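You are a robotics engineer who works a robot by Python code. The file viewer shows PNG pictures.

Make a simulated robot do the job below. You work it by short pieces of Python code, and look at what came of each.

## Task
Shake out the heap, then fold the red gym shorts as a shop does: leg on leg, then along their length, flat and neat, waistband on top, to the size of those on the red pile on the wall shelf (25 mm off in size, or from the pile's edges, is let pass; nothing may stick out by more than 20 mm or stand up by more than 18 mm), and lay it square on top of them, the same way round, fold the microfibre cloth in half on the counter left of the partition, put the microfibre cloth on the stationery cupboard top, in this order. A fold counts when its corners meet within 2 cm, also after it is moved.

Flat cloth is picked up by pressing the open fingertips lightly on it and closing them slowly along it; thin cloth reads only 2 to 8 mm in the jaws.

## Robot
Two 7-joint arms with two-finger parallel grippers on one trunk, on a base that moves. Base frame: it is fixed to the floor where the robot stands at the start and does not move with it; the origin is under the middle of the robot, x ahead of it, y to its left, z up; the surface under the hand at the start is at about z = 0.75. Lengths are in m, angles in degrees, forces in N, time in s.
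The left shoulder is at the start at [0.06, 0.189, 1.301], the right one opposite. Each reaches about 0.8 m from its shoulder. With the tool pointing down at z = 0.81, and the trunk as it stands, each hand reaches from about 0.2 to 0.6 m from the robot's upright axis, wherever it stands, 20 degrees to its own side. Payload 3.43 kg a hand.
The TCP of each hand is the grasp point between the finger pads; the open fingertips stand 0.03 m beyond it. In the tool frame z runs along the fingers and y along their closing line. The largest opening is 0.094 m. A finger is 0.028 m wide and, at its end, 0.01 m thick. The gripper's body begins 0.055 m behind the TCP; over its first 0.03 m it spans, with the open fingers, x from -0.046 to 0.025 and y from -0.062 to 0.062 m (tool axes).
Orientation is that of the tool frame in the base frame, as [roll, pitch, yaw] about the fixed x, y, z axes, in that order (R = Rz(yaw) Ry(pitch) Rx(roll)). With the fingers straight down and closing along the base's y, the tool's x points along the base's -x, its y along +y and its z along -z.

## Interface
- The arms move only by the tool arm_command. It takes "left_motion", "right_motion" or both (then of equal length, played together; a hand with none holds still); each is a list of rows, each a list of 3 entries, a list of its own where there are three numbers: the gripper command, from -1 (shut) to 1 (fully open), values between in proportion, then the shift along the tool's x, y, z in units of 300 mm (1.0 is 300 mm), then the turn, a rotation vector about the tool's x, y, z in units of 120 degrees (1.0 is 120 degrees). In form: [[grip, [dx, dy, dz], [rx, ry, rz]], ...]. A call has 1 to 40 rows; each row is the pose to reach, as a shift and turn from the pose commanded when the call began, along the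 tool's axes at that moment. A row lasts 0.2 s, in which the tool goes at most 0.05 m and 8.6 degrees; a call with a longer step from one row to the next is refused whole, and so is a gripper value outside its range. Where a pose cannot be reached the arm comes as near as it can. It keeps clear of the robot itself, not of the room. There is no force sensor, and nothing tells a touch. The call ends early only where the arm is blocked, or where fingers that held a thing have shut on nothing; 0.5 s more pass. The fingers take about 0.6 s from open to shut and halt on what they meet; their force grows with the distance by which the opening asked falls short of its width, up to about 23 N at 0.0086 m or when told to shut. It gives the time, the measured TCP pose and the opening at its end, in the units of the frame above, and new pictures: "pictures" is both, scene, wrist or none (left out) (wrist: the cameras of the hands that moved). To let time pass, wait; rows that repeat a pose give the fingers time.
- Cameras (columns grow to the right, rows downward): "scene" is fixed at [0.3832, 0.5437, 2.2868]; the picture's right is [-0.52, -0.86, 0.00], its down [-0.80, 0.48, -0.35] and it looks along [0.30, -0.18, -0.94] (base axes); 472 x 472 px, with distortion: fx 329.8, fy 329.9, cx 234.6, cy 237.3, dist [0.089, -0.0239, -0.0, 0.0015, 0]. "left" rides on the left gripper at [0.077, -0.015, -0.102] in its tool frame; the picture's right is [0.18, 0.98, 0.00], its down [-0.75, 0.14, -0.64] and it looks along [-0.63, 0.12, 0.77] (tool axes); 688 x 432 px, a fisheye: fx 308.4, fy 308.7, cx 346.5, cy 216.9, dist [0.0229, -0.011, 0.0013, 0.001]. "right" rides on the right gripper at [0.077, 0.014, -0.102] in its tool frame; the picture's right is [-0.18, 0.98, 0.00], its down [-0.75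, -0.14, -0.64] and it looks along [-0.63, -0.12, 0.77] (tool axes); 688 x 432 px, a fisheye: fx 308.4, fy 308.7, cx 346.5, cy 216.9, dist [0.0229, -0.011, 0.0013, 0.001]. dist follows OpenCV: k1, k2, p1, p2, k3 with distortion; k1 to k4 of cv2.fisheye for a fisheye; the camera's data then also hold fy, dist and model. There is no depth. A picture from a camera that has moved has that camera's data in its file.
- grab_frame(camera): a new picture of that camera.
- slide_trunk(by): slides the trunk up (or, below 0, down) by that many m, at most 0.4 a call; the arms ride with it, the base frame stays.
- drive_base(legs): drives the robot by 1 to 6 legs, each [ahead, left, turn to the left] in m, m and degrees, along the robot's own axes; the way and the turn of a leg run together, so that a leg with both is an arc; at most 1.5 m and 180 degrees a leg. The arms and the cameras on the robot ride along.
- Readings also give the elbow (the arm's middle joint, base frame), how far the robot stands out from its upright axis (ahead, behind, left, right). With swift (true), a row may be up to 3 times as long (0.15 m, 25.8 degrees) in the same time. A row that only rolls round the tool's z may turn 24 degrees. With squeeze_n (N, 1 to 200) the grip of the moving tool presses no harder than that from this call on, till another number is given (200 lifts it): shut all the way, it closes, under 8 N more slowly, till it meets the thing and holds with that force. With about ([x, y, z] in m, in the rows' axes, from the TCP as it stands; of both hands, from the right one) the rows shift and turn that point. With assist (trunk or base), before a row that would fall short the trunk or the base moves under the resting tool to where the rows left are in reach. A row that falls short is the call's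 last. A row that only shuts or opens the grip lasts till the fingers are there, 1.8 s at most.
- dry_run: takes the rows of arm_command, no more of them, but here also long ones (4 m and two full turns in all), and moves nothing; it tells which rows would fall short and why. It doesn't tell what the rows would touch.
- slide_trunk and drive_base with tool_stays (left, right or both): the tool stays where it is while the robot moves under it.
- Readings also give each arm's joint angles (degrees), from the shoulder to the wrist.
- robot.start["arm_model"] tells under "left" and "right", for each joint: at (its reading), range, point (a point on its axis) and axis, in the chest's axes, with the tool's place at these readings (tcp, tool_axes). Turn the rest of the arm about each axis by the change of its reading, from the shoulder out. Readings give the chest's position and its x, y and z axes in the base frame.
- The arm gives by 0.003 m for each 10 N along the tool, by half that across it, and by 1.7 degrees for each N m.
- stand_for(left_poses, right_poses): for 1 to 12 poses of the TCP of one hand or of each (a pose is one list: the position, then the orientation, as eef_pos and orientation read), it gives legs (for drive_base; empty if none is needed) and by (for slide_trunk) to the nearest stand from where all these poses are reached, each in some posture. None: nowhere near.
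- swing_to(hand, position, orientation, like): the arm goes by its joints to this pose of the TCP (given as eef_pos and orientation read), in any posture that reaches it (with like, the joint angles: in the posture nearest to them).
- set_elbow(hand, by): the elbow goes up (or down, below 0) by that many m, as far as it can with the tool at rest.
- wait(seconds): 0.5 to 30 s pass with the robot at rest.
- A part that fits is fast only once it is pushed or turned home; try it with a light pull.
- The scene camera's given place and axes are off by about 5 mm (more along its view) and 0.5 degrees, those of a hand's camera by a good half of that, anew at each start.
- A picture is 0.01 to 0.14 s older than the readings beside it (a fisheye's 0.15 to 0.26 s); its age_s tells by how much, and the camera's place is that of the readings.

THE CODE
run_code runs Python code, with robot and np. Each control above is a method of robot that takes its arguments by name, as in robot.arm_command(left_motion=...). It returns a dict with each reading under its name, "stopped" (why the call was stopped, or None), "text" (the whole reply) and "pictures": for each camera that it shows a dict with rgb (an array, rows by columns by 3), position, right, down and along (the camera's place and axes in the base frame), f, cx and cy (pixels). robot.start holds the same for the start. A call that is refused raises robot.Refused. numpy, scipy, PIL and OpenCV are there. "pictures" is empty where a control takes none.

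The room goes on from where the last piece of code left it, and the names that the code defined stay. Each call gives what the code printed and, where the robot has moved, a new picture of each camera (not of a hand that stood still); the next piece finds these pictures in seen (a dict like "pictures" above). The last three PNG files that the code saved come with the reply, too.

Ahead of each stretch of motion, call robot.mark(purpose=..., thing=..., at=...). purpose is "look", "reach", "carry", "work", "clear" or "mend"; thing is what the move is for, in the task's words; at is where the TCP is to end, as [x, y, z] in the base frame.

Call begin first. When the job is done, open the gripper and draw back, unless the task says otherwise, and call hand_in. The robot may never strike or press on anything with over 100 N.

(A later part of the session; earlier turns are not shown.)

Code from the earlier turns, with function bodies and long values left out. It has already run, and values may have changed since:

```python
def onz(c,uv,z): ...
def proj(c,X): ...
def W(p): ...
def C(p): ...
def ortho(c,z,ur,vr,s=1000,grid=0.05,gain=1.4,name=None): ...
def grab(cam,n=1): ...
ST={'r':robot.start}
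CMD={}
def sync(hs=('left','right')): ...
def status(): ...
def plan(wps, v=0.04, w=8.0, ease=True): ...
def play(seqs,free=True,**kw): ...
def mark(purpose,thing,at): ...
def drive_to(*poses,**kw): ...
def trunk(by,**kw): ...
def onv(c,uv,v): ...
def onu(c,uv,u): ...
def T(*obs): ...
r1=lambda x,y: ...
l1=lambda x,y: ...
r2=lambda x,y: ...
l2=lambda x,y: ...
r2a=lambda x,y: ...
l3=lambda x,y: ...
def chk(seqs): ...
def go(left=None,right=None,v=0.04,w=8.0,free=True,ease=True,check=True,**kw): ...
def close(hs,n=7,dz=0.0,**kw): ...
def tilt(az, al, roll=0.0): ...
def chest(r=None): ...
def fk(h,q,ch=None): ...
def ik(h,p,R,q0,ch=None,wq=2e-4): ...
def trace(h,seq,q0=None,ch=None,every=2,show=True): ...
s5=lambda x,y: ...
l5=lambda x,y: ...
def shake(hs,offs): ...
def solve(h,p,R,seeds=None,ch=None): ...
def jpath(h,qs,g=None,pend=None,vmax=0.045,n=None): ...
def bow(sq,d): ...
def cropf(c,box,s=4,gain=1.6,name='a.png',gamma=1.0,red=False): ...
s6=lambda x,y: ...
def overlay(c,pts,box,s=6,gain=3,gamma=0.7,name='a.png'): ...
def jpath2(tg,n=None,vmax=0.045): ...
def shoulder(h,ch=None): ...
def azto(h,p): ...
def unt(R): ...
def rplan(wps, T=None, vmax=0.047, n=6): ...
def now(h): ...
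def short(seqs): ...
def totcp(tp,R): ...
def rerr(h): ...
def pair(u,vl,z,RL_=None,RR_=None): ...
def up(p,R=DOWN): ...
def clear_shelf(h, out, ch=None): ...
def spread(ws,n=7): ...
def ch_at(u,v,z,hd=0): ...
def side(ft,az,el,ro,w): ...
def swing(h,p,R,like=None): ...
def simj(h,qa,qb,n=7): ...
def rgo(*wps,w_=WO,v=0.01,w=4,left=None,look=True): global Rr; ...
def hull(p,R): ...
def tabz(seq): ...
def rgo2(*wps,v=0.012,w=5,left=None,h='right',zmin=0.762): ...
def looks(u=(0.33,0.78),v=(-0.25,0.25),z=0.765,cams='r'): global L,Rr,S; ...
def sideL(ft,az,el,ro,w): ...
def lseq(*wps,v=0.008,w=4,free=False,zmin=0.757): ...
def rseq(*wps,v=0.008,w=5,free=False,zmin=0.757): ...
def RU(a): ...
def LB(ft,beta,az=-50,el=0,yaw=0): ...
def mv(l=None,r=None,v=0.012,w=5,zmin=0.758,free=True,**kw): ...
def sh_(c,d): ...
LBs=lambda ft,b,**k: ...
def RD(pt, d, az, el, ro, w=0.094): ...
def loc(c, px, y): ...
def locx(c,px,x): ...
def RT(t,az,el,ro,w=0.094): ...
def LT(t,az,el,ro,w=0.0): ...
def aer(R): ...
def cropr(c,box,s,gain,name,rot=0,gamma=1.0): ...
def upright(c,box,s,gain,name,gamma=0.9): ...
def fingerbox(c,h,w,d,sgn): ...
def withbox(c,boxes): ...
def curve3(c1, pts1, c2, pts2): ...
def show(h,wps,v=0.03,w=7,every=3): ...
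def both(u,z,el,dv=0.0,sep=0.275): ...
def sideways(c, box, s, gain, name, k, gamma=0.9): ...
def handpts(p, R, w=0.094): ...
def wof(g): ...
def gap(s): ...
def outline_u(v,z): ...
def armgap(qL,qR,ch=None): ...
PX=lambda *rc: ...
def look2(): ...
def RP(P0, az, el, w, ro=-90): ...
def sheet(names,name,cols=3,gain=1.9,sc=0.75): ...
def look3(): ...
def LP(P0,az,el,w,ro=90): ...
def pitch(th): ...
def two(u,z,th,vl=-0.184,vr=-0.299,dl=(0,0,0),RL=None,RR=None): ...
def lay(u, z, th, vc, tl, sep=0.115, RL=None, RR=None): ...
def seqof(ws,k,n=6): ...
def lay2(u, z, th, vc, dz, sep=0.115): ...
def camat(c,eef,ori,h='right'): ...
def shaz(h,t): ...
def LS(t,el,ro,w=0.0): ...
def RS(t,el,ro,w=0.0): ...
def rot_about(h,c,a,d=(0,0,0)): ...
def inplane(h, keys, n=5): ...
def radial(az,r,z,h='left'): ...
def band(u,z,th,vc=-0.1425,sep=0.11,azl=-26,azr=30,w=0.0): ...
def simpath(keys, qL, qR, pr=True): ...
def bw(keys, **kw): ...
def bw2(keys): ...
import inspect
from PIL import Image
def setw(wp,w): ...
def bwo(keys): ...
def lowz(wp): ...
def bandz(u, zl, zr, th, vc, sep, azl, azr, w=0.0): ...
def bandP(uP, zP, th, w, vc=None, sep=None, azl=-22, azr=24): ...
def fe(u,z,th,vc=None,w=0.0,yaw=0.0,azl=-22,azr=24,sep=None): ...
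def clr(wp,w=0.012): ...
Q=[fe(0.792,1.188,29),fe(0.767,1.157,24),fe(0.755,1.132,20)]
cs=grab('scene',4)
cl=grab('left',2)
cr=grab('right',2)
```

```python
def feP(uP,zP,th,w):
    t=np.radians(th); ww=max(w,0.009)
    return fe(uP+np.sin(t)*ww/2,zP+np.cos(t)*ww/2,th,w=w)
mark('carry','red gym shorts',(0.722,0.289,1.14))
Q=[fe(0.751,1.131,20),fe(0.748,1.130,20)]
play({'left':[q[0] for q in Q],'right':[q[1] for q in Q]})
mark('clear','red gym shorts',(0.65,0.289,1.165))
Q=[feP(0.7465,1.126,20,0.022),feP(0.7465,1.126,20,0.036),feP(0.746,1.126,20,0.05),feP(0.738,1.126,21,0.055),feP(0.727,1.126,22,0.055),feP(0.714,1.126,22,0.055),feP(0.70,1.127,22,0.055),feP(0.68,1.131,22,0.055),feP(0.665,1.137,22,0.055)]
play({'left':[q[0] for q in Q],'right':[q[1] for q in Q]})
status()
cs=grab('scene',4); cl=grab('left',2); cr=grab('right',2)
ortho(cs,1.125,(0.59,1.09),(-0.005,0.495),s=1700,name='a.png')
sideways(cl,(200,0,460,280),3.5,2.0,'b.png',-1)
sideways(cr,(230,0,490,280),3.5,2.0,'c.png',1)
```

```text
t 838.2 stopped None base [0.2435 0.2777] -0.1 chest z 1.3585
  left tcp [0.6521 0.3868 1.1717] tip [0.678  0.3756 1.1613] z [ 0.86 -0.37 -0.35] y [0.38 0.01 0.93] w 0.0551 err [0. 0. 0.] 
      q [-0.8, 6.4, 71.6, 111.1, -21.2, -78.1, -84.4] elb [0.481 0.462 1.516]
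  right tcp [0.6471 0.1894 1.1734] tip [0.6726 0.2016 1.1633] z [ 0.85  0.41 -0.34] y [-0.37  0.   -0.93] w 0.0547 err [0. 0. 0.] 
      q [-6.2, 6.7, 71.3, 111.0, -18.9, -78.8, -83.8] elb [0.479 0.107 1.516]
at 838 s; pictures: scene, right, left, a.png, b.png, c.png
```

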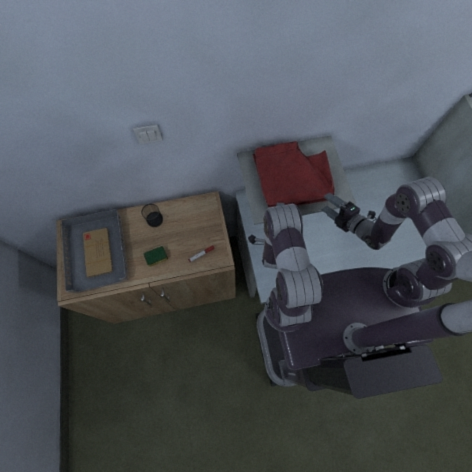

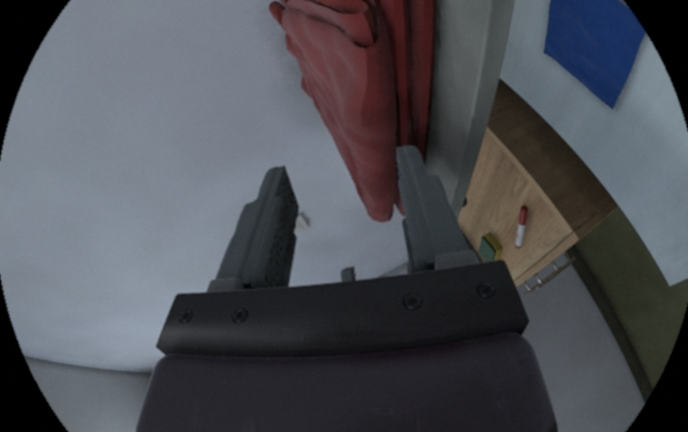

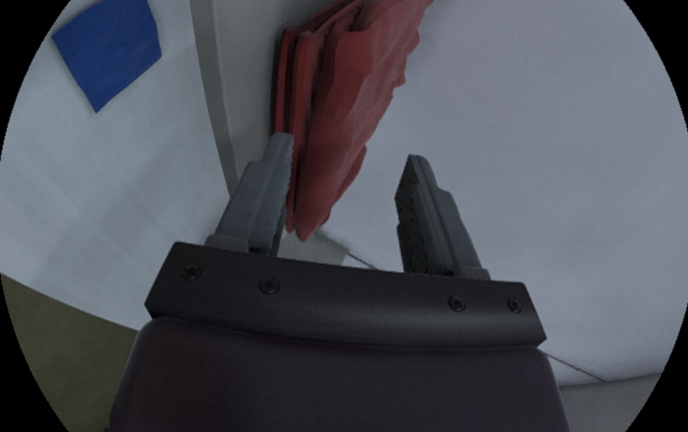

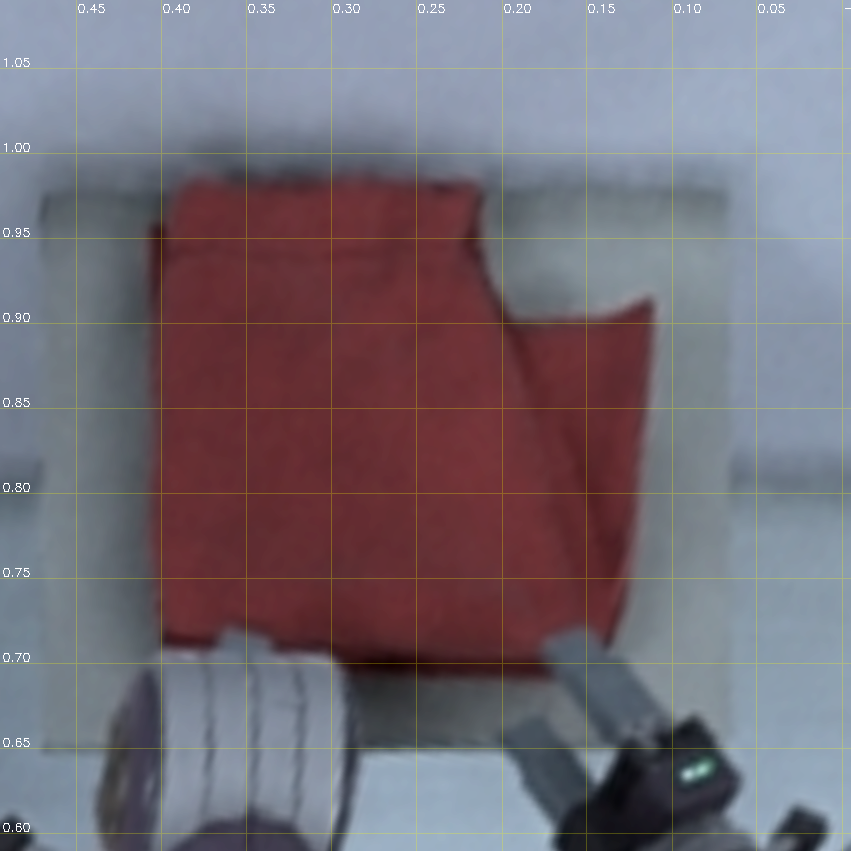

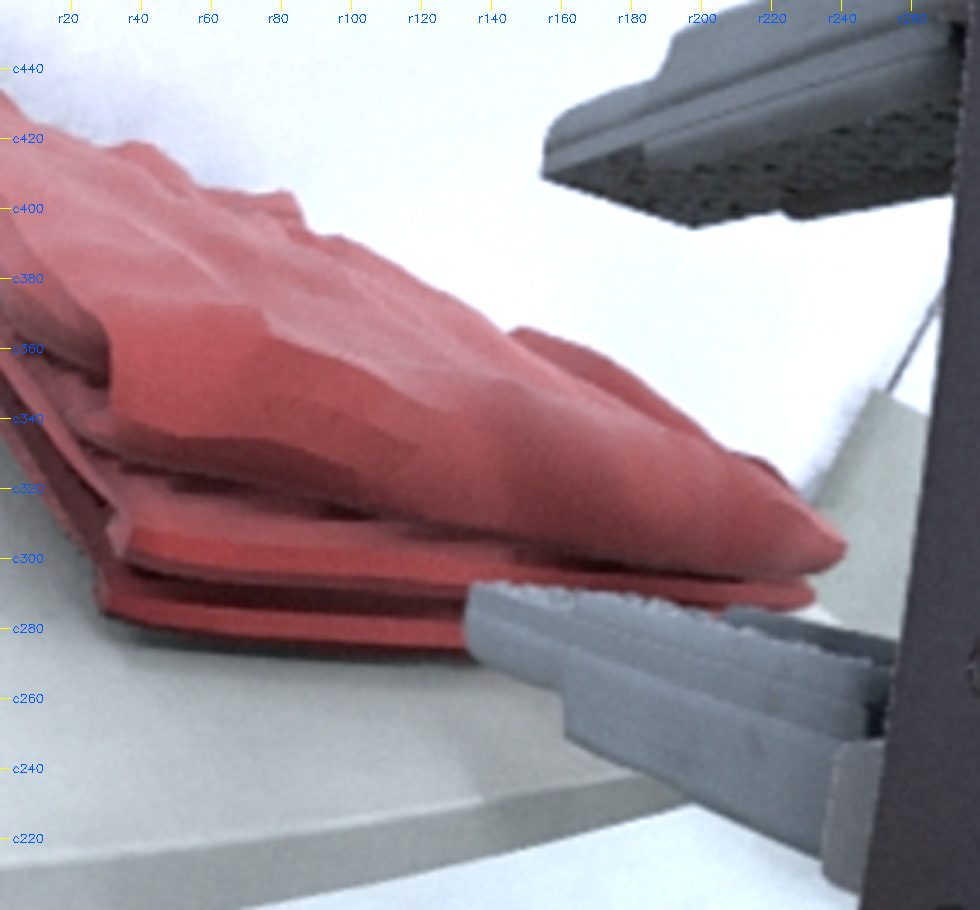

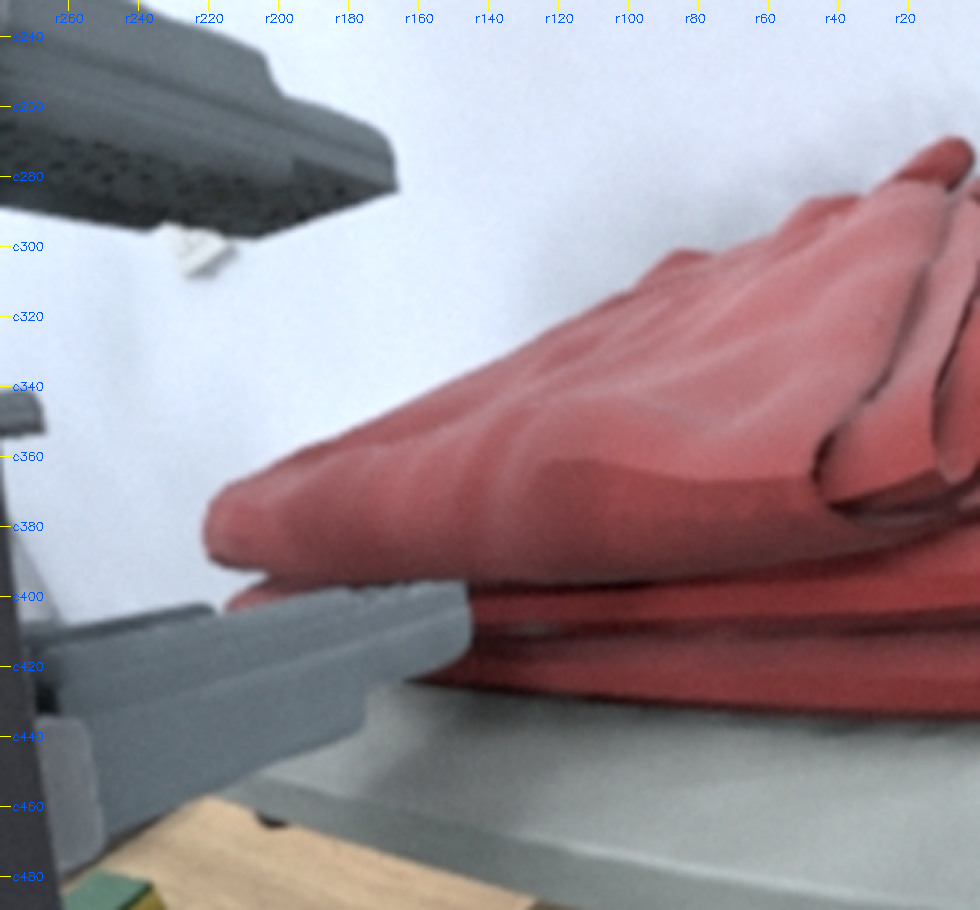

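```python
cs=grab('scene',8)
cropf(cs,(245,130,345,212),s=10,gain=1.9,name='a.png',red=True)
cropf(cs,(245,130,345,212),s=10,gain=1.9,name='b.png')
print('band R corner',T((cl,(404,83)),(cr,(270,4))))
print('band bump',T((cl,(419,38)),(cr,(286,46))))
print('fold R end',T((cl,(303,241)),(cr,(363,46))))
print('fold L end',T((cl,(358,31)),(cr,(382,222))))
print('fold L end top',T((cl,(372,34)),(cr,(369,216))))
print('fold L end bottom',T((cl,(340,32)),(cr,(390,217))))
print('pile FL',T((cl,(306,34)),(cr,(403,215))))
```

```text
band R corner (array([0.9815, 0.2315, 1.1326]), [0.0059, 0.0059])
band bump (array([0.9907, 0.3066, 1.1295]), [0.0041, 0.0041])
fold R end (array([0.7143, 0.1683, 1.1276]), [0.001, 0.001])
fold L end (array([0.7313, 0.4169, 1.1305]), [0.0027, 0.0027])
fold L end top (array([0.7435, 0.4125, 1.1381]), [0.0003, 0.0003])
fold L end bottom (array([0.7306, 0.4124, 1.1202]), [0.0033, 0.0033])
pile FL (array([0.7229, 0.4084, 1.1052]), [0.002, 0.002])
at 838 s; pictures: a.png, b.png
```

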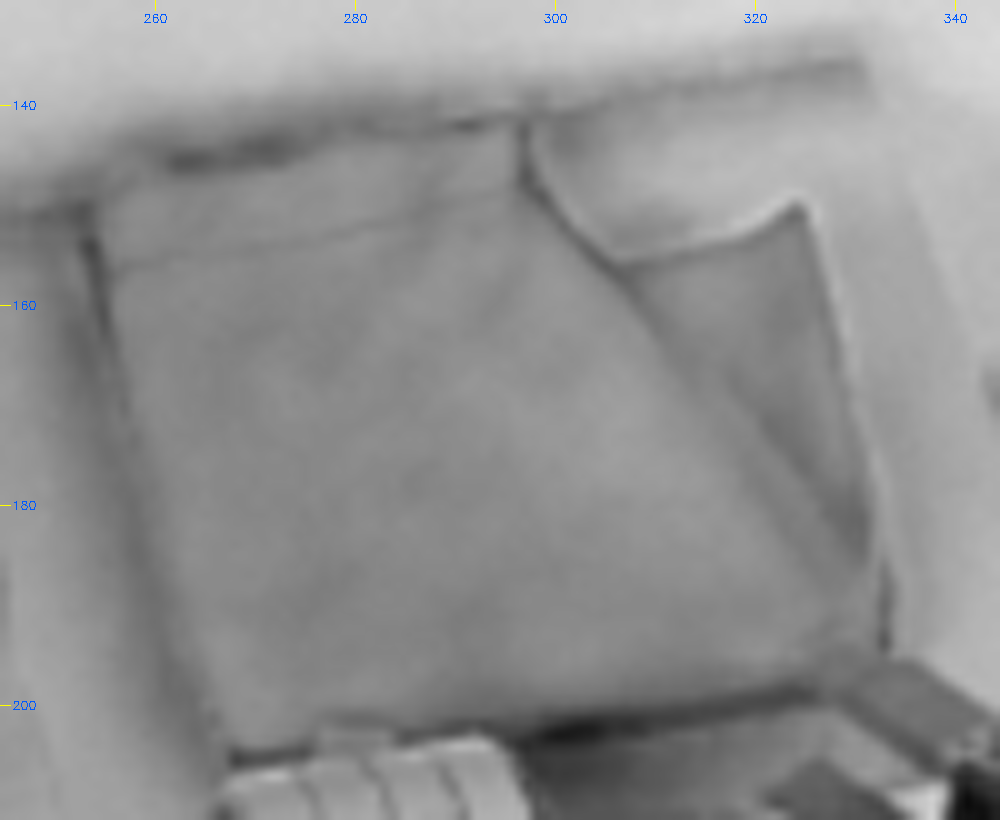

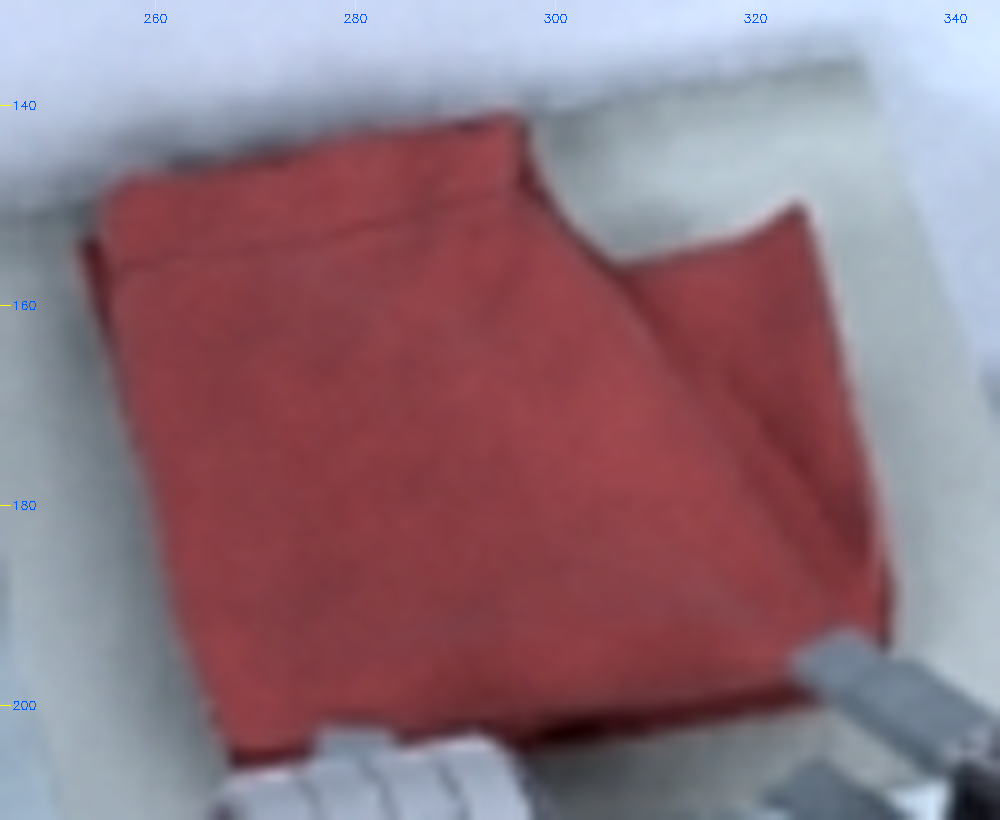

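```python
import copy
def biased(c,d):
    c2=dict(c); c2['position']=np.array(c['position'])+W(np.array(d)); return c2
for d in [(0,0,0),(0.006,0.010,0)]:
    s2=biased(cs,d)
    print(d,'hem corner',T((cl,(366,149)),(s2,(324.6,149.8))),'band R',T((cl,(404,83)),(s2,(296,140.8))),'pile FL',T((cl,(306,34)),(s2,(267.8,207))), 'band R (r)',T((cr,(270,4)),(s2,(296,140.8))))
cropf(cl,(270,0,450,260),s=4,gain=2.0,name='c.png')
```

```text
(0, 0, 0) hem corner (array([0.9201, 0.1164, 1.1262]), [0.0077, 0.0077]) band R (array([0.9778, 0.2253, 1.1378]), [0.0077, 0.0077]) pile FL (array([0.721 , 0.4021, 1.1058]), [0.0069, 0.0069]) band R (r) (array([0.9729, 0.2228, 1.1315]), [0.0062, 0.0062])
(0.006, 0.01, 0) hem corner (array([0.9205, 0.124 , 1.1277]), [0.0022, 0.0022]) band R (array([0.9798, 0.2309, 1.1384]), [0.0019, 0.0019]) pile FL (array([0.723 , 0.4077, 1.107 ]), [0.0011, 0.0011]) band R (r) (array([0.983 , 0.2291, 1.1285]), [0.0035, 0.0035])
at 838 s; pictures: c.png
```

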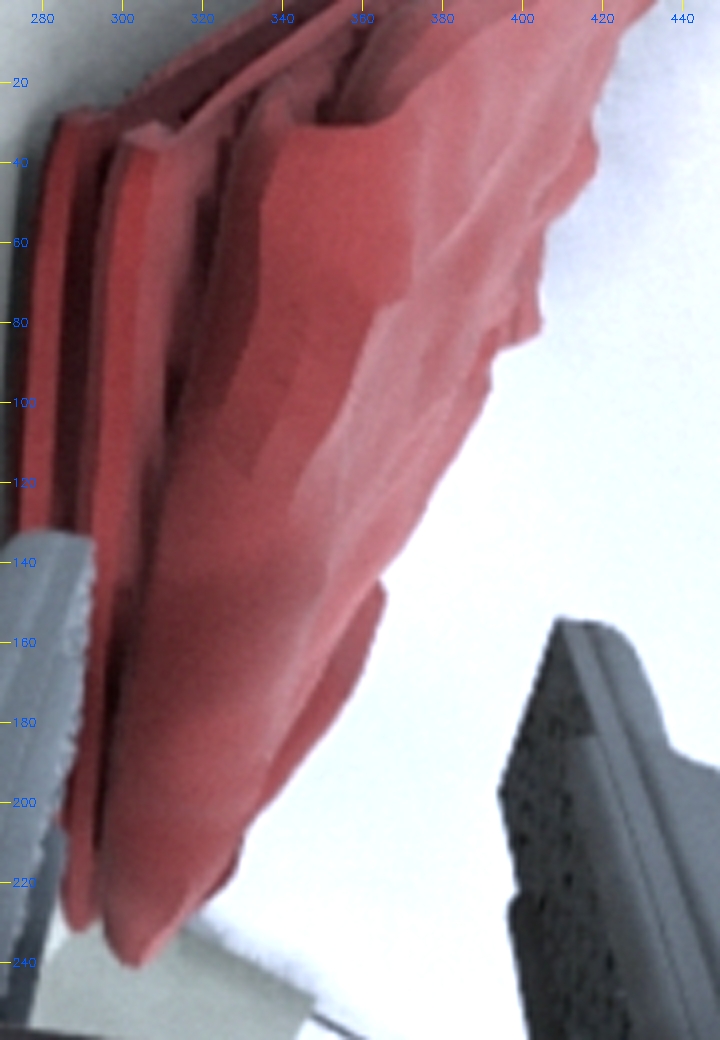

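```python
sync()
q=fe(0.625,1.108,10,w=0.07,azl=-10,azr=10,sep=0.27,vc=0.275)
def campos(h,wp):
    o=np.array([0.077,-0.015 if h=='left' else 0.014,-0.102]); return wp[0]+wp[1]@o
print(campos('left',q[0]),campos('right',q[1]),clr(q[0],0.07),clr(q[1],0.07))
q0=fe(0.635,1.15,18,w=0.06,azl=-18,azr=19,sep=0.2,vc=0.285)
show('left',[q0[0],q[0]]); show('right',[q0[1],q[1]])
```

```text
[0.51   0.5088 1.113 ] [0.5053 0.0412 1.1149] (np.float64(0.638), None, np.float64(1.06)) (np.float64(0.633), None, np.float64(1.061))
left rows 4 short ["row 2, 3, 4 (row 2: the arm would meet the robot's body; short by 0.016 m and 2.0 degrees; the last pose is in reach with the trunk moved by 0.05 m; w"]
0 [ -2.   6.  75. 112. -18. -83. -86.] err 0.000 0.0 elb [0.48 0.46 1.51] wr [0.46 0.46 1.24]
3 [  -9.   23.   93.   91.   -1. -107.  -89.] err 0.000 0.0 elb [0.49 0.44 1.4 ] wr [0.4  0.45 1.15]
shelf 0.084
right rows 4 short ["row 2, 3, 4 (row 2: the arm would meet the robot's body; short by 0.019 m and 3.0 degrees; the last pose is in reach with the trunk moved by -0.65 m; "]
0 [ -7.   6.  75. 112. -16. -84. -86.] err 0.000 0.0 elb [0.48 0.11 1.51] wr [0.45 0.11 1.24]
3 [  -6.   23.   93.   92.   -4. -108.  -90.] err 0.000 0.0 elb [0.49 0.11 1.4 ] wr [0.39 0.1  1.15]
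shelf 0.089
at 838 s; pictures: scene
```

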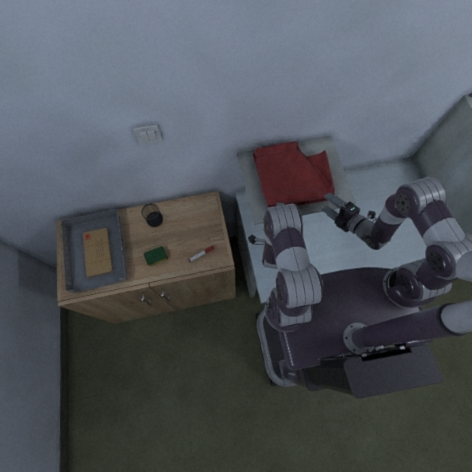

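```python
print(cl['position'][2],cr['position'][2])
mark('clear','red gym shorts',(0.48,0.289,1.115))
drive_to((0.075,0.278,0))
trunk(-0.057)
status()
cs=grab('scene',6); cl=grab('left',4); cr=grab('right',4)
print(C(cl['position']),C(cr['position']))
ortho(cs,1.125,(0.59,1.09),(-0.005,0.495),s=1700,name='a.png')
sideways(cl,(280,0,480,200),5,2.0,'b.png',-1)
sideways(cr,(210,0,410,200),5,2.0,'c.png',1)
```

```text
1.1824 1.1822
t 841.1 stopped None base [0.0717 0.2789] -0.1 chest z 1.3032
  left tcp [0.481  0.3891 1.1156] tip [0.5069 0.378  1.1052] z [ 0.86 -0.37 -0.35] y [0.38 0.01 0.93] w 0.0551 err [0. 0. 0.] 
      q [-0.8, 6.2, 72.0, 110.8, -21.1, -78.1, -84.4] elb [0.311 0.464 1.46 ]
  right tcp [0.4772 0.1917 1.1165] tip [0.5026 0.2039 1.1064] z [ 0.85  0.41 -0.34] y [-0.37  0.   -0.93] w 0.0547 err [0. 0. 0.] 
      q [-6.1, 6.5, 71.9, 110.4, -19.0, -78.7, -83.7] elb [0.31  0.109 1.459]
[0.4136 0.4978 1.1265] [0.4144 0.0796 1.1255]
at 841 s; pictures: scene, right, left, a.png, b.png, c.png
```

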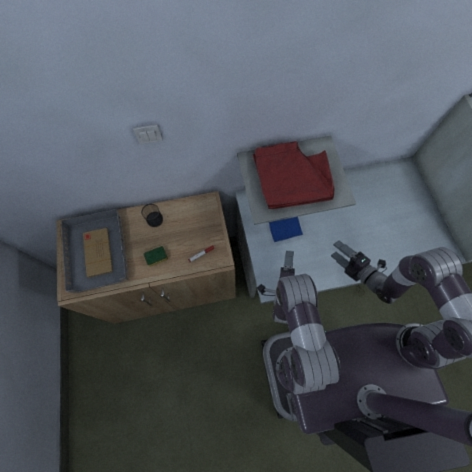

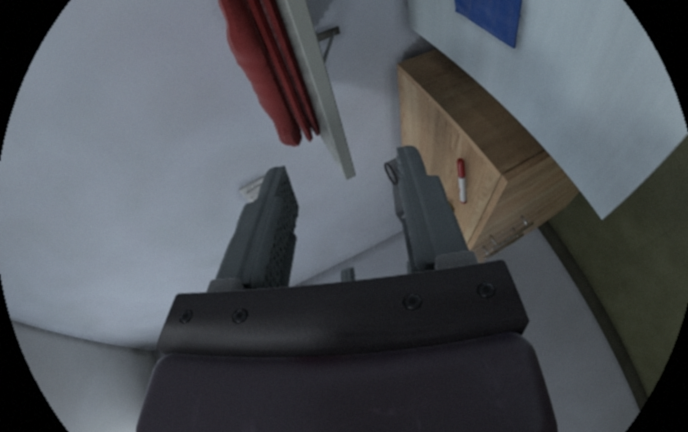

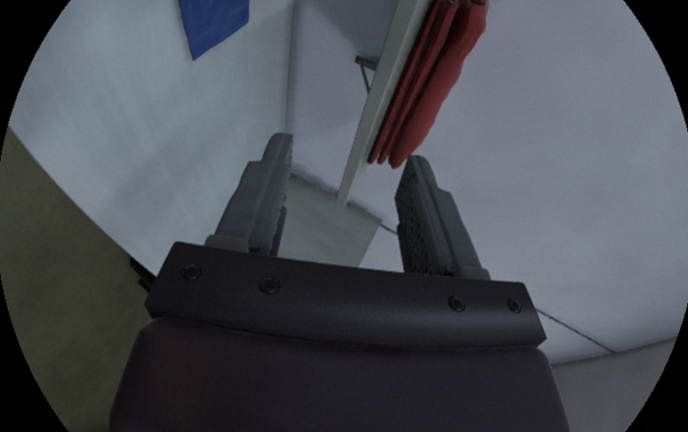

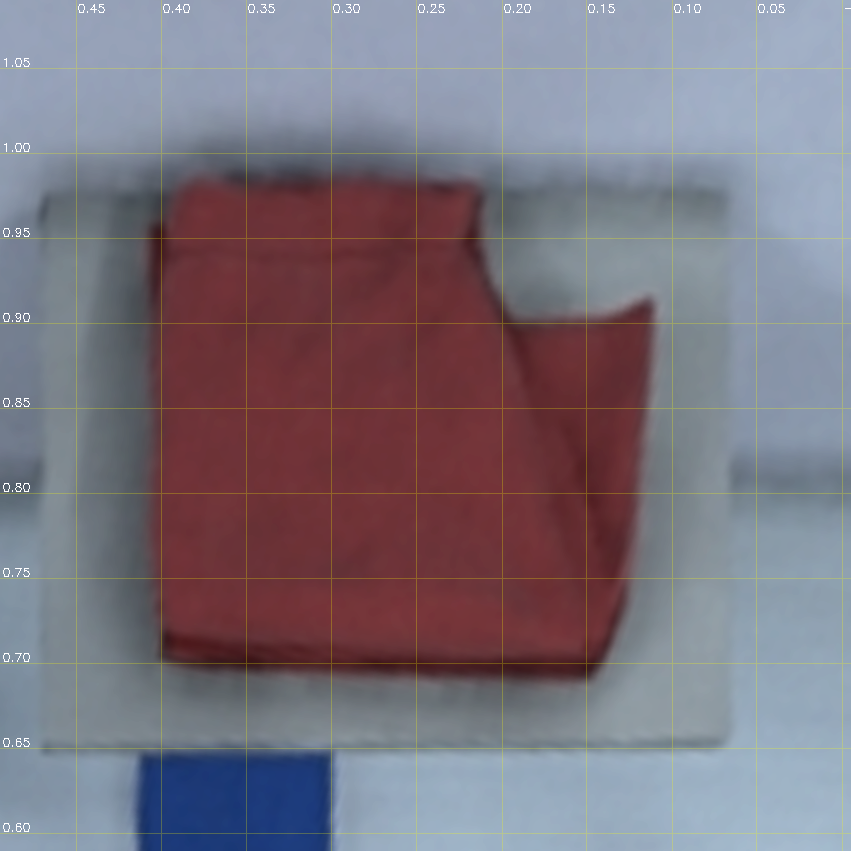

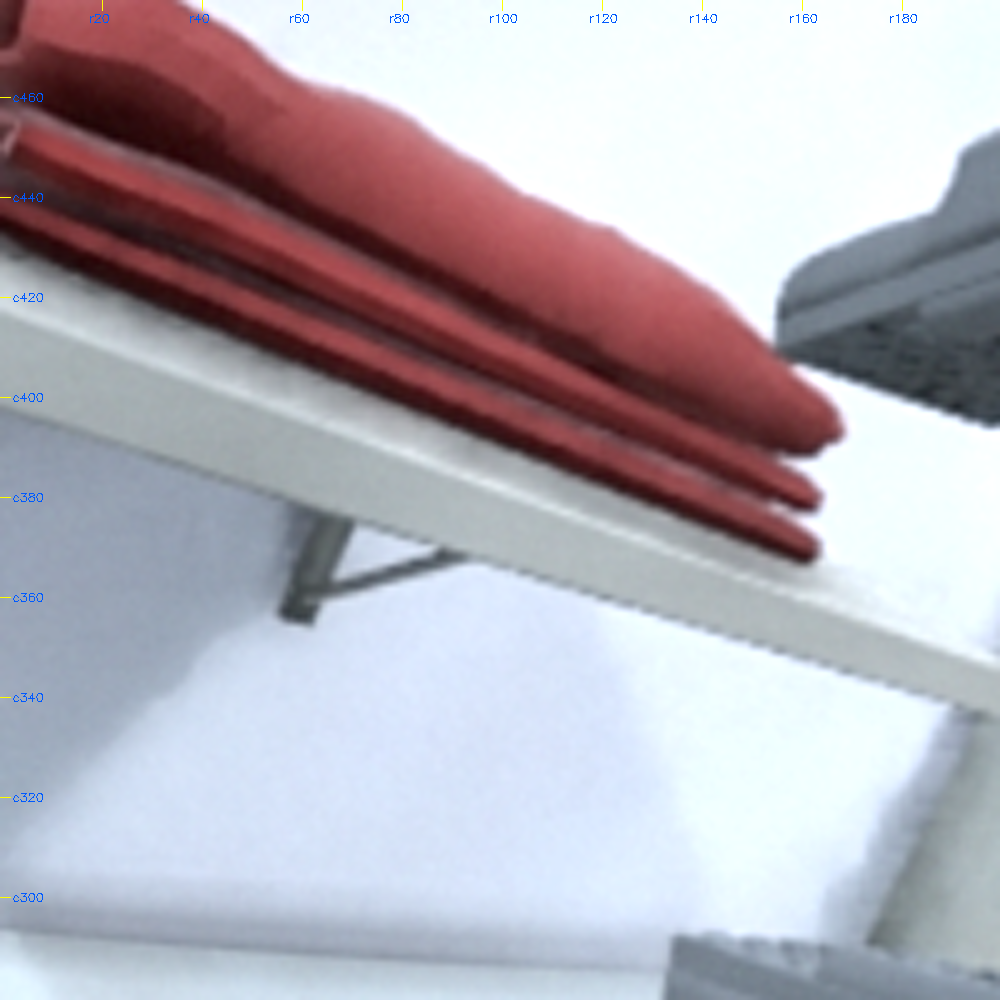

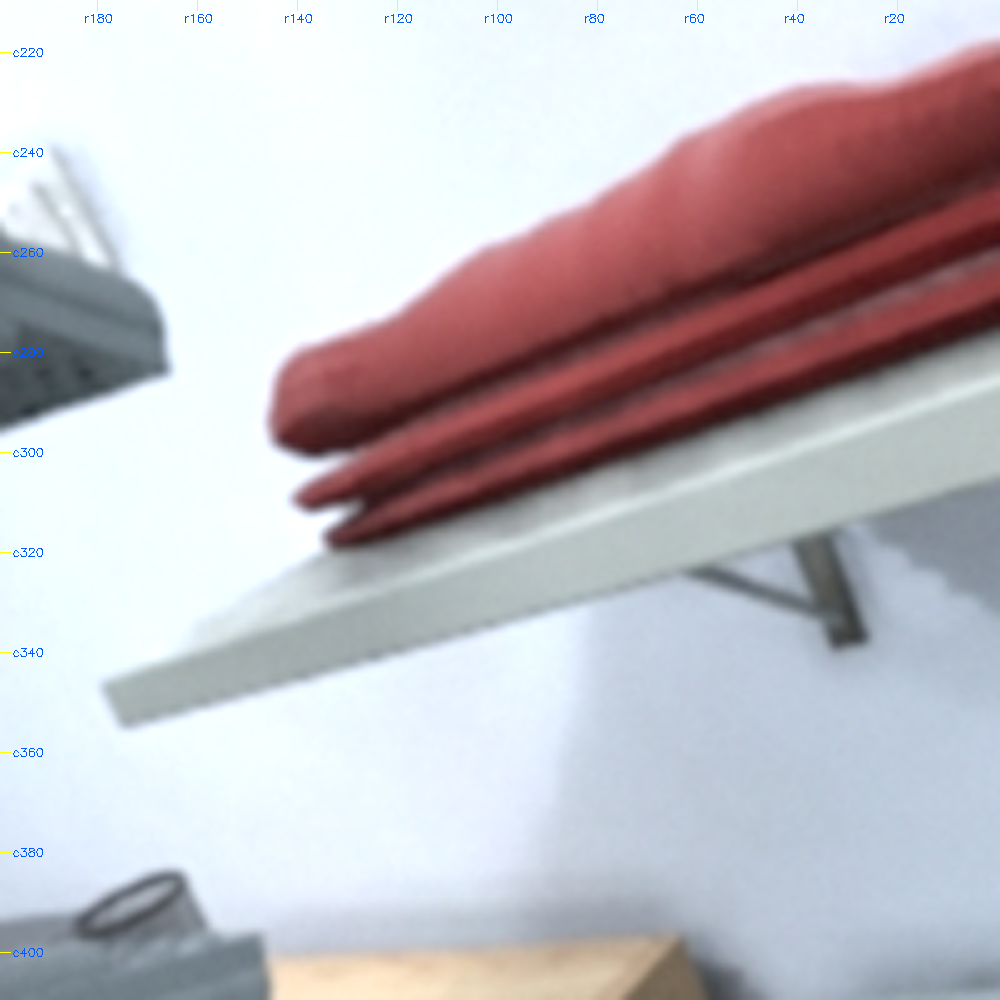

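```python
import cv2
def elev(c,u,vr,zr,s=3000,name='b.png',gain=1.8):
    vs=np.arange(vr[1],vr[0],-1/s); zs=np.arange(zr[1],zr[0],-1/s)
    V,Z=np.meshgrid(vs,zs); Pp=np.stack([np.full(V.size,u),V.ravel(),Z.ravel()],1)
    Pw=np.array([W(np.array(e,float)) for e in np.eye(3)]); o=W(np.zeros(3))
    Pb=Pp@(Pw-o)+o
    px=np.array(proj(c,Pb)).reshape(V.shape+(2,)).astype(np.float32)
    im=cv2.remap(np.clip(c['rgb'].astype(np.float32)*gain,0,255).astype(np.uint8),px[...,0],px[...,1],cv2.INTER_CUBIC)
    im=np.ascontiguousarray(im)
    for z in np.arange(np.ceil(zr[0]*100)/100,zr[1],0.01):
        y=int((zr[1]-z)*s); cv2.line(im,(0,y),(im.shape[1],y),(0,200,0),1); cv2.putText(im,'%.2f'%z,(2,y-2),0,0.45,(0,0,255),1)
    for v in np.arange(np.ceil(vr[0]*20)/20,vr[1],0.05):
        x=int((vr[1]-v)*s); cv2.line(im,(x,0),(x,12),(0,0,255),1); cv2.putText(im,'%.2f'%v,(x+2,24),0,0.45,(0,0,255),1)
    return im
a=elev(cl,0.735,(0.09,0.44),(1.05,1.17)); b=elev(cr,0.735,(0.09,0.44),(1.05,1.17))
Image.fromarray(np.vstack([a,b])).save('b.png')
```

```text
at 841 s; pictures: b.png
```

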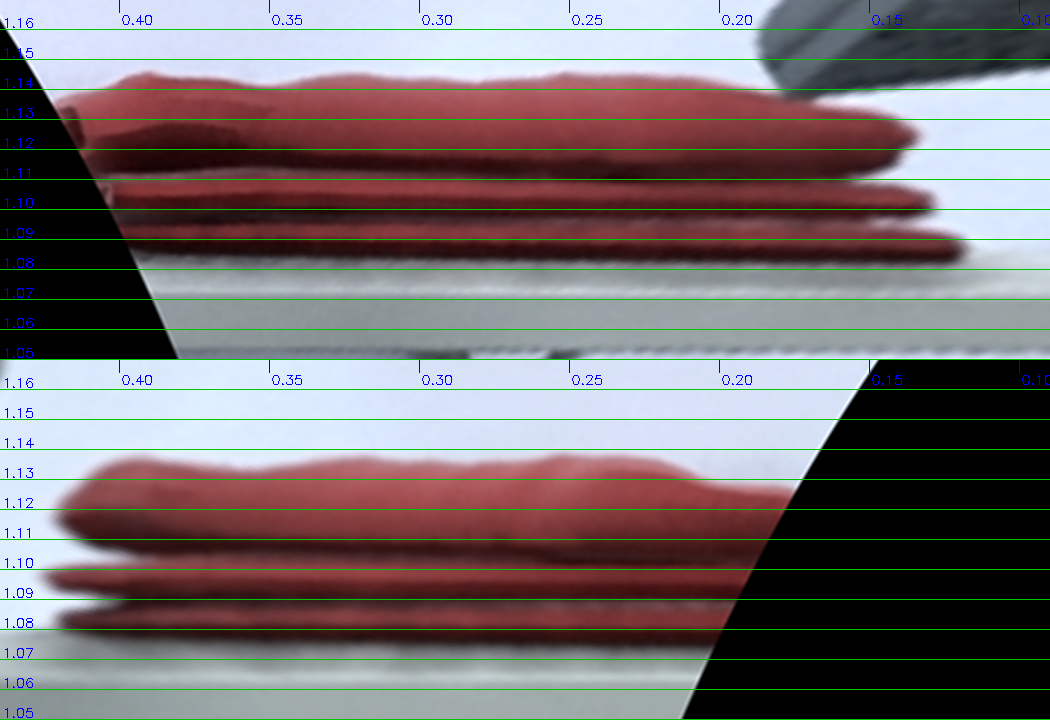

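```python
sync()
def pat(vc,dz,u=0.748,th=20):
    a,b=bandz(u,1.117+dz,1.110+dz,th,vc,0.110,-24,26)
    a=(a[0]+np.array([0.003,0,0]),a[1],a[2]); b=(b[0]-np.array([0.003,0,0]),b[1],b[2])
    return a,b
P=[band(0.62,1.16,22,vc=0.31,sep=0.14,azl=-23,azr=25,w=0.02),pat(0.331,0.045,u=0.735),pat(0.331,0.035),pat(0.331,0.002)]
show('left',[p[0] for p in P]); show('right',[p[1] for p in P])
print(clr(P[-1][0]),clr(P[-1][1]))
p=pat(0.261,0); print(clr(p[0]),clr(p[1]))
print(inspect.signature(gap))
```

```text
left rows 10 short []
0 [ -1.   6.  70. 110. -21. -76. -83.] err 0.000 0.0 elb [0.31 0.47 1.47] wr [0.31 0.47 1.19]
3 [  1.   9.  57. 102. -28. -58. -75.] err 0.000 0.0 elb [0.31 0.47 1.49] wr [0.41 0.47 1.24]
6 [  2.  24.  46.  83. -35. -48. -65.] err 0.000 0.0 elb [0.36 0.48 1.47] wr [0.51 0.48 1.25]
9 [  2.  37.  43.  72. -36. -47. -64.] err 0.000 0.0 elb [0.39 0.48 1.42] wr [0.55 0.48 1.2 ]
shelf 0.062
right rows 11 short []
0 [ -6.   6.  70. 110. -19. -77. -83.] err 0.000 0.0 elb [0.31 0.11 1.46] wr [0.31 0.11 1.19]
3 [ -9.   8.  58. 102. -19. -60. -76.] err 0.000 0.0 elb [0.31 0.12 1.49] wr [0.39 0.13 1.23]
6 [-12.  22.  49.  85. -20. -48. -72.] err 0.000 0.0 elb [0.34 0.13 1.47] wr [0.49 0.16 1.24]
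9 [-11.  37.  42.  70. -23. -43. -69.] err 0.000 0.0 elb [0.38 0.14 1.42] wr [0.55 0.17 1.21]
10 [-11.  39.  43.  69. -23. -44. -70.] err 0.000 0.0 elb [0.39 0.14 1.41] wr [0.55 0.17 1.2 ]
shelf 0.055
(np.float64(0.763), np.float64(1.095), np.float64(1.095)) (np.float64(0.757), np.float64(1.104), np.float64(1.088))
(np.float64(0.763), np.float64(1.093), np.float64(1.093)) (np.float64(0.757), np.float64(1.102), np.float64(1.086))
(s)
at 841 s; pictures: scene
```

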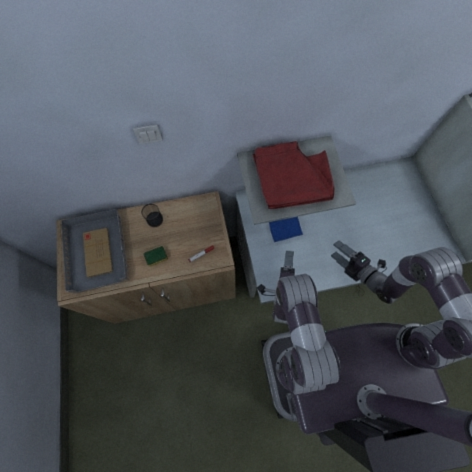

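```python
mark('work','red gym shorts: pat the fold flat',(0.722,0.331,1.135))
P=[band(0.62,1.16,22,vc=0.31,sep=0.14,azl=-23,azr=25,w=0.02),pat(0.331,0.045,u=0.73),pat(0.331,0.035)]
sl=plan([CMD['left']]+[p[0] for p in P],v=0.025,w=6) if False else None
mv(l=[p[0] for p in P],r=[p[1] for p in P],v=0.025,w=6)
Q=[pat(0.331,0.022),pat(0.331,0.011),pat(0.331,0.004),pat(0.331,0.001)]
play({'left':[q[0] for q in Q],'right':[q[1] for q in Q]})
status(); print(ST['err'])
```

```text
w 0.0 0.0 qL [2.1, 31.6, 42.1, 74.5, -38.1, -44.8, -61.6] qR [-11.4, 33.3, 42.7, 72.0, -23.4, -41.9, -68.2] tabz 1.079
t 845.7 stopped None base [0.0717 0.2789] -0.1 chest z 1.303
  left tcp [0.7256 0.398  1.1388] tip [0.7513 0.3858 1.1294] z [ 0.86 -0.41 -0.31] y [ 0.34 -0.    0.94] w 0.0 err [0. 0. 0.] 
      q [2.1, 36.3, 43.5, 71.6, -36.3, -47.4, -64.3] elb [0.387 0.477 1.425]
  right tcp [0.72   0.263  1.1326] tip [0.7453 0.2762 1.1234] z [ 0.84  0.44 -0.31] y [-0.34 -0.   -0.94] w 0.0 err [0. 0. 0.] 
      q [-11.5, 38.3, 43.6, 69.0, -22.1, -44.5, -69.9] elb [0.385 0.141 1.416]
{'left': array([ 0.0003, -0.0002,  0.0001]), 'right': array([0.0003, 0.0002, 0.0009])}
at 846 s; pictures: scene, right, left
```

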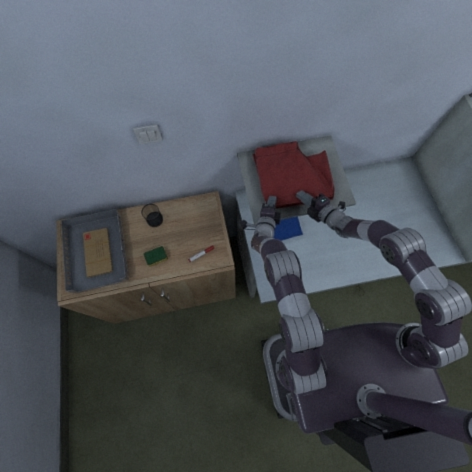

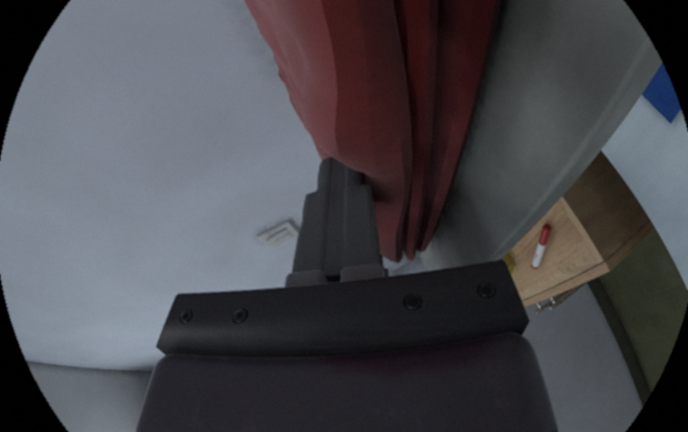

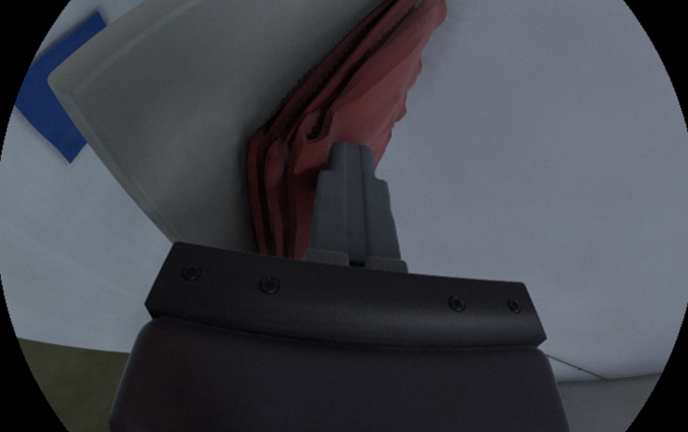

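```python
def pat2(vc,dl,dr,**k): return (pat(vc,dl,**k)[0],pat(vc,dr,**k)[1])
Q=[pat2(0.331,-0.004,-0.002)]*2
play({'left':[q[0] for q in Q],'right':[q[1] for q in Q]})
print(ST['err'])
Q=[pat(0.331,0.012),pat(0.329,0.028),pat(0.315,0.036),pat(0.297,0.032)]
play({'left':[q[0] for q in Q],'right':[q[1] for q in Q]})
status()
cl=grab('left',3); cr=grab('right',3)
a=elev(cl,0.735,(0.09,0.44),(1.05,1.17)); b=elev(cr,0.735,(0.09,0.44),(1.05,1.17))
Image.fromarray(np.vstack([a,b])).save('b.png')
```

```text
{'left': array([-0.0002, -0.0006,  0.0011]), 'right': array([-0.0004, -0.0003,  0.0002])}
t 848.1 stopped None base [0.0717 0.2789] -0.1 chest z 1.3029
  left tcp [0.7248 0.3648 1.1683] tip [0.7505 0.3525 1.1588] z [ 0.86 -0.41 -0.32] y [0.35 0.   0.94] w 0.0 err [0. 0. 0.] 
      q [-2.4, 31.4, 43.2, 74.0, -32.4, -43.5, -64.3] elb [0.376 0.457 1.448]
  right tcp [0.7194 0.2288 1.1615] tip [0.7447 0.2419 1.1522] z [ 0.84  0.44 -0.31] y [-0.34 -0.   -0.94] w 0.0 err [0. 0. 0.] 
      q [-6.9, 32.9, 43.1, 73.2, -28.9, -44.0, -65.9] elb [0.377 0.12  1.441]
at 848 s; pictures: scene, right, left, b.png
```

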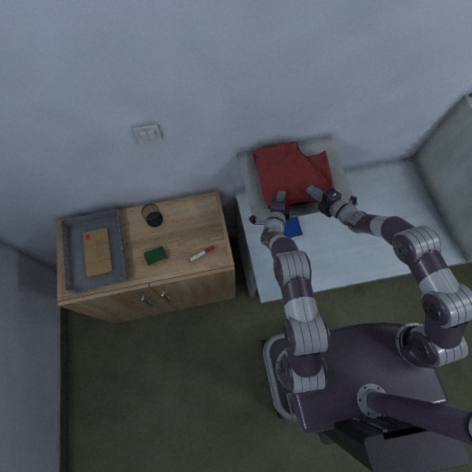

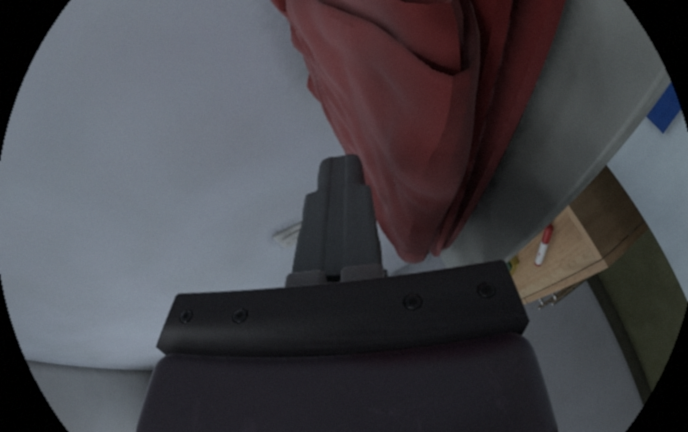

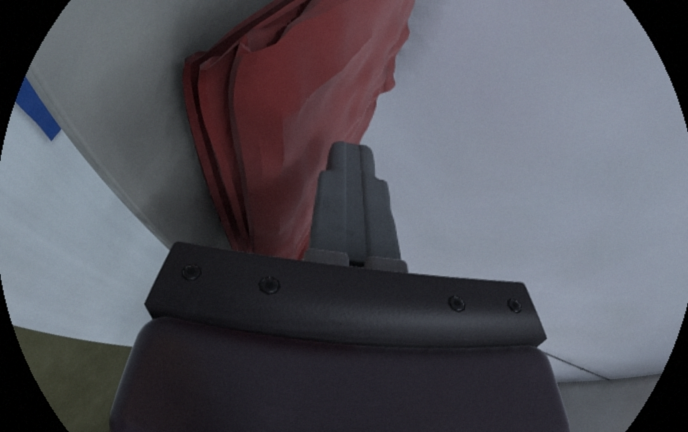

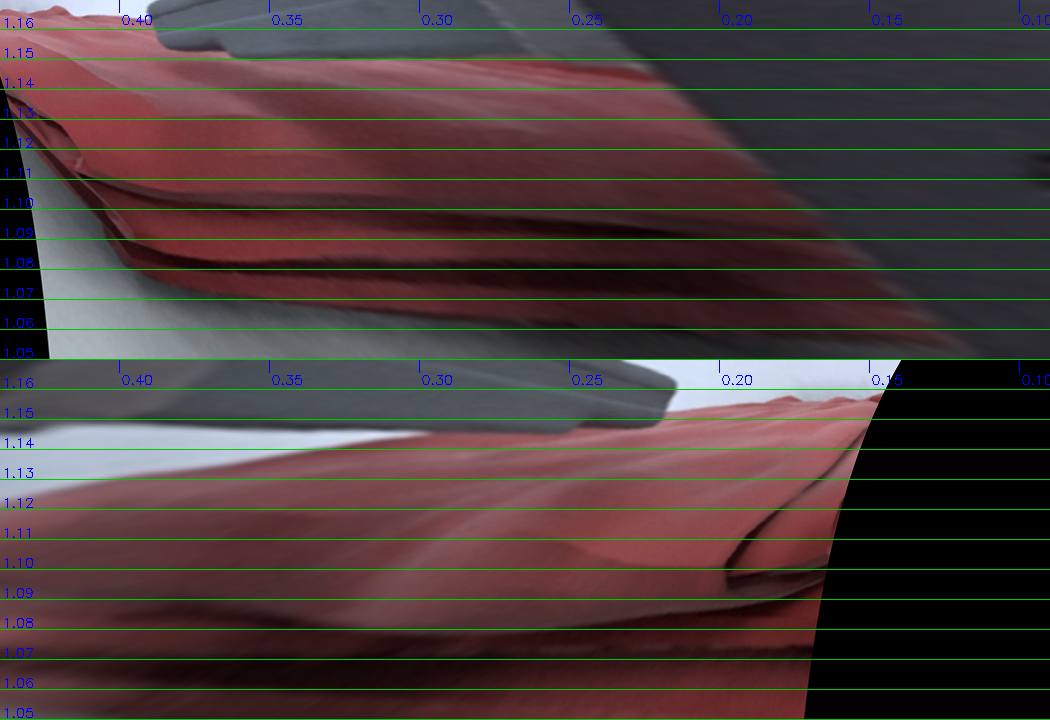

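```python
mark('work','red gym shorts: pat the fold flat',(0.722,0.296,1.13))
Q=[pat(0.296,0.018),pat(0.296,0.005),pat2(0.296,-0.003,-0.002),pat2(0.296,-0.005,-0.004),pat2(0.296,-0.005,-0.004)]
play({'left':[q[0] for q in Q],'right':[q[1] for q in Q]})
print(ST['err'])
mark('work','red gym shorts: pat the fold flat',(0.722,0.261,1.13))
Q=[pat(0.296,0.012),pat(0.294,0.028),pat(0.279,0.036),pat(0.263,0.030),pat(0.261,0.016),pat(0.261,0.004),pat2(0.261,-0.003,-0.002),pat2(0.261,-0.005,-0.004),pat2(0.261,-0.005,-0.004)]
play({'left':[q[0] for q in Q],'right':[q[1] for q in Q]})
print(ST['err'])
mark('clear','red gym shorts',(0.48,0.289,1.115))
Q=[pat(0.261,0.014),pat(0.263,0.04,u=0.738),band(0.64,1.155,22,vc=0.275,sep=0.14,azl=-23,azr=25,w=0.0),band(0.505,1.106,22,vc=0.289,sep=0.174,azl=-22,azr=24,w=0.0)]
mv(l=[p[0] for p in Q],r=[p[1] for p in Q],v=0.022,w=6)
status()
cs=grab('scene',6); cl=grab('left',4); cr=grab('right',4)
ortho(cs,1.125,(0.59,1.09),(-0.005,0.495),s=1700,name='a.png')
a=elev(cl,0.735,(0.09,0.44),(1.05,1.17)); b=elev(cr,0.735,(0.09,0.44),(1.05,1.17))
Image.fromarray(np.vstack([a,b])).save('b.png')
```

```text
{'left': array([ 0.0007, -0.0002,  0.0007]), 'right': array([-0.0003, -0.0001,  0.0004])}
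{'left': array([ 0.0002, -0.0001,  0.0005]), 'right': array([ 0.0008, -0.0004, -0.0002])}
w 0.0 0.0 qL [-0.9, 4.5, 73.2, 110.6, -21.6, -77.3, -84.8] qR [-5.2, 6.2, 72.0, 110.0, -20.1, -77.7, -83.7] tabz 1.074
t 854.8 stopped None base [0.0717 0.2789] -0.1 chest z 1.303
  left tcp [0.4788 0.3879 1.1169] tip [0.5045 0.3766 1.1064] z [ 0.86 -0.38 -0.35] y [ 0.38 -0.    0.93] w 0.0 err [0. 0. 0.] 
      q [-0.9, 4.5, 73.2, 110.6, -21.6, -77.3, -84.8] elb [0.306 0.465 1.462]
  right tcp [0.4791 0.1899 1.1162] tip [0.5045 0.2022 1.106 ] z [ 0.85  0.41 -0.34] y [-0.37 -0.   -0.93] w 0.0 err [0. 0. 0.] 
      q [-5.2, 6.2, 72.0, 110.0, -20.1, -77.7, -83.7] elb [0.308 0.106 1.46 ]
at 855 s; pictures: scene, right, left, a.png, b.png
```

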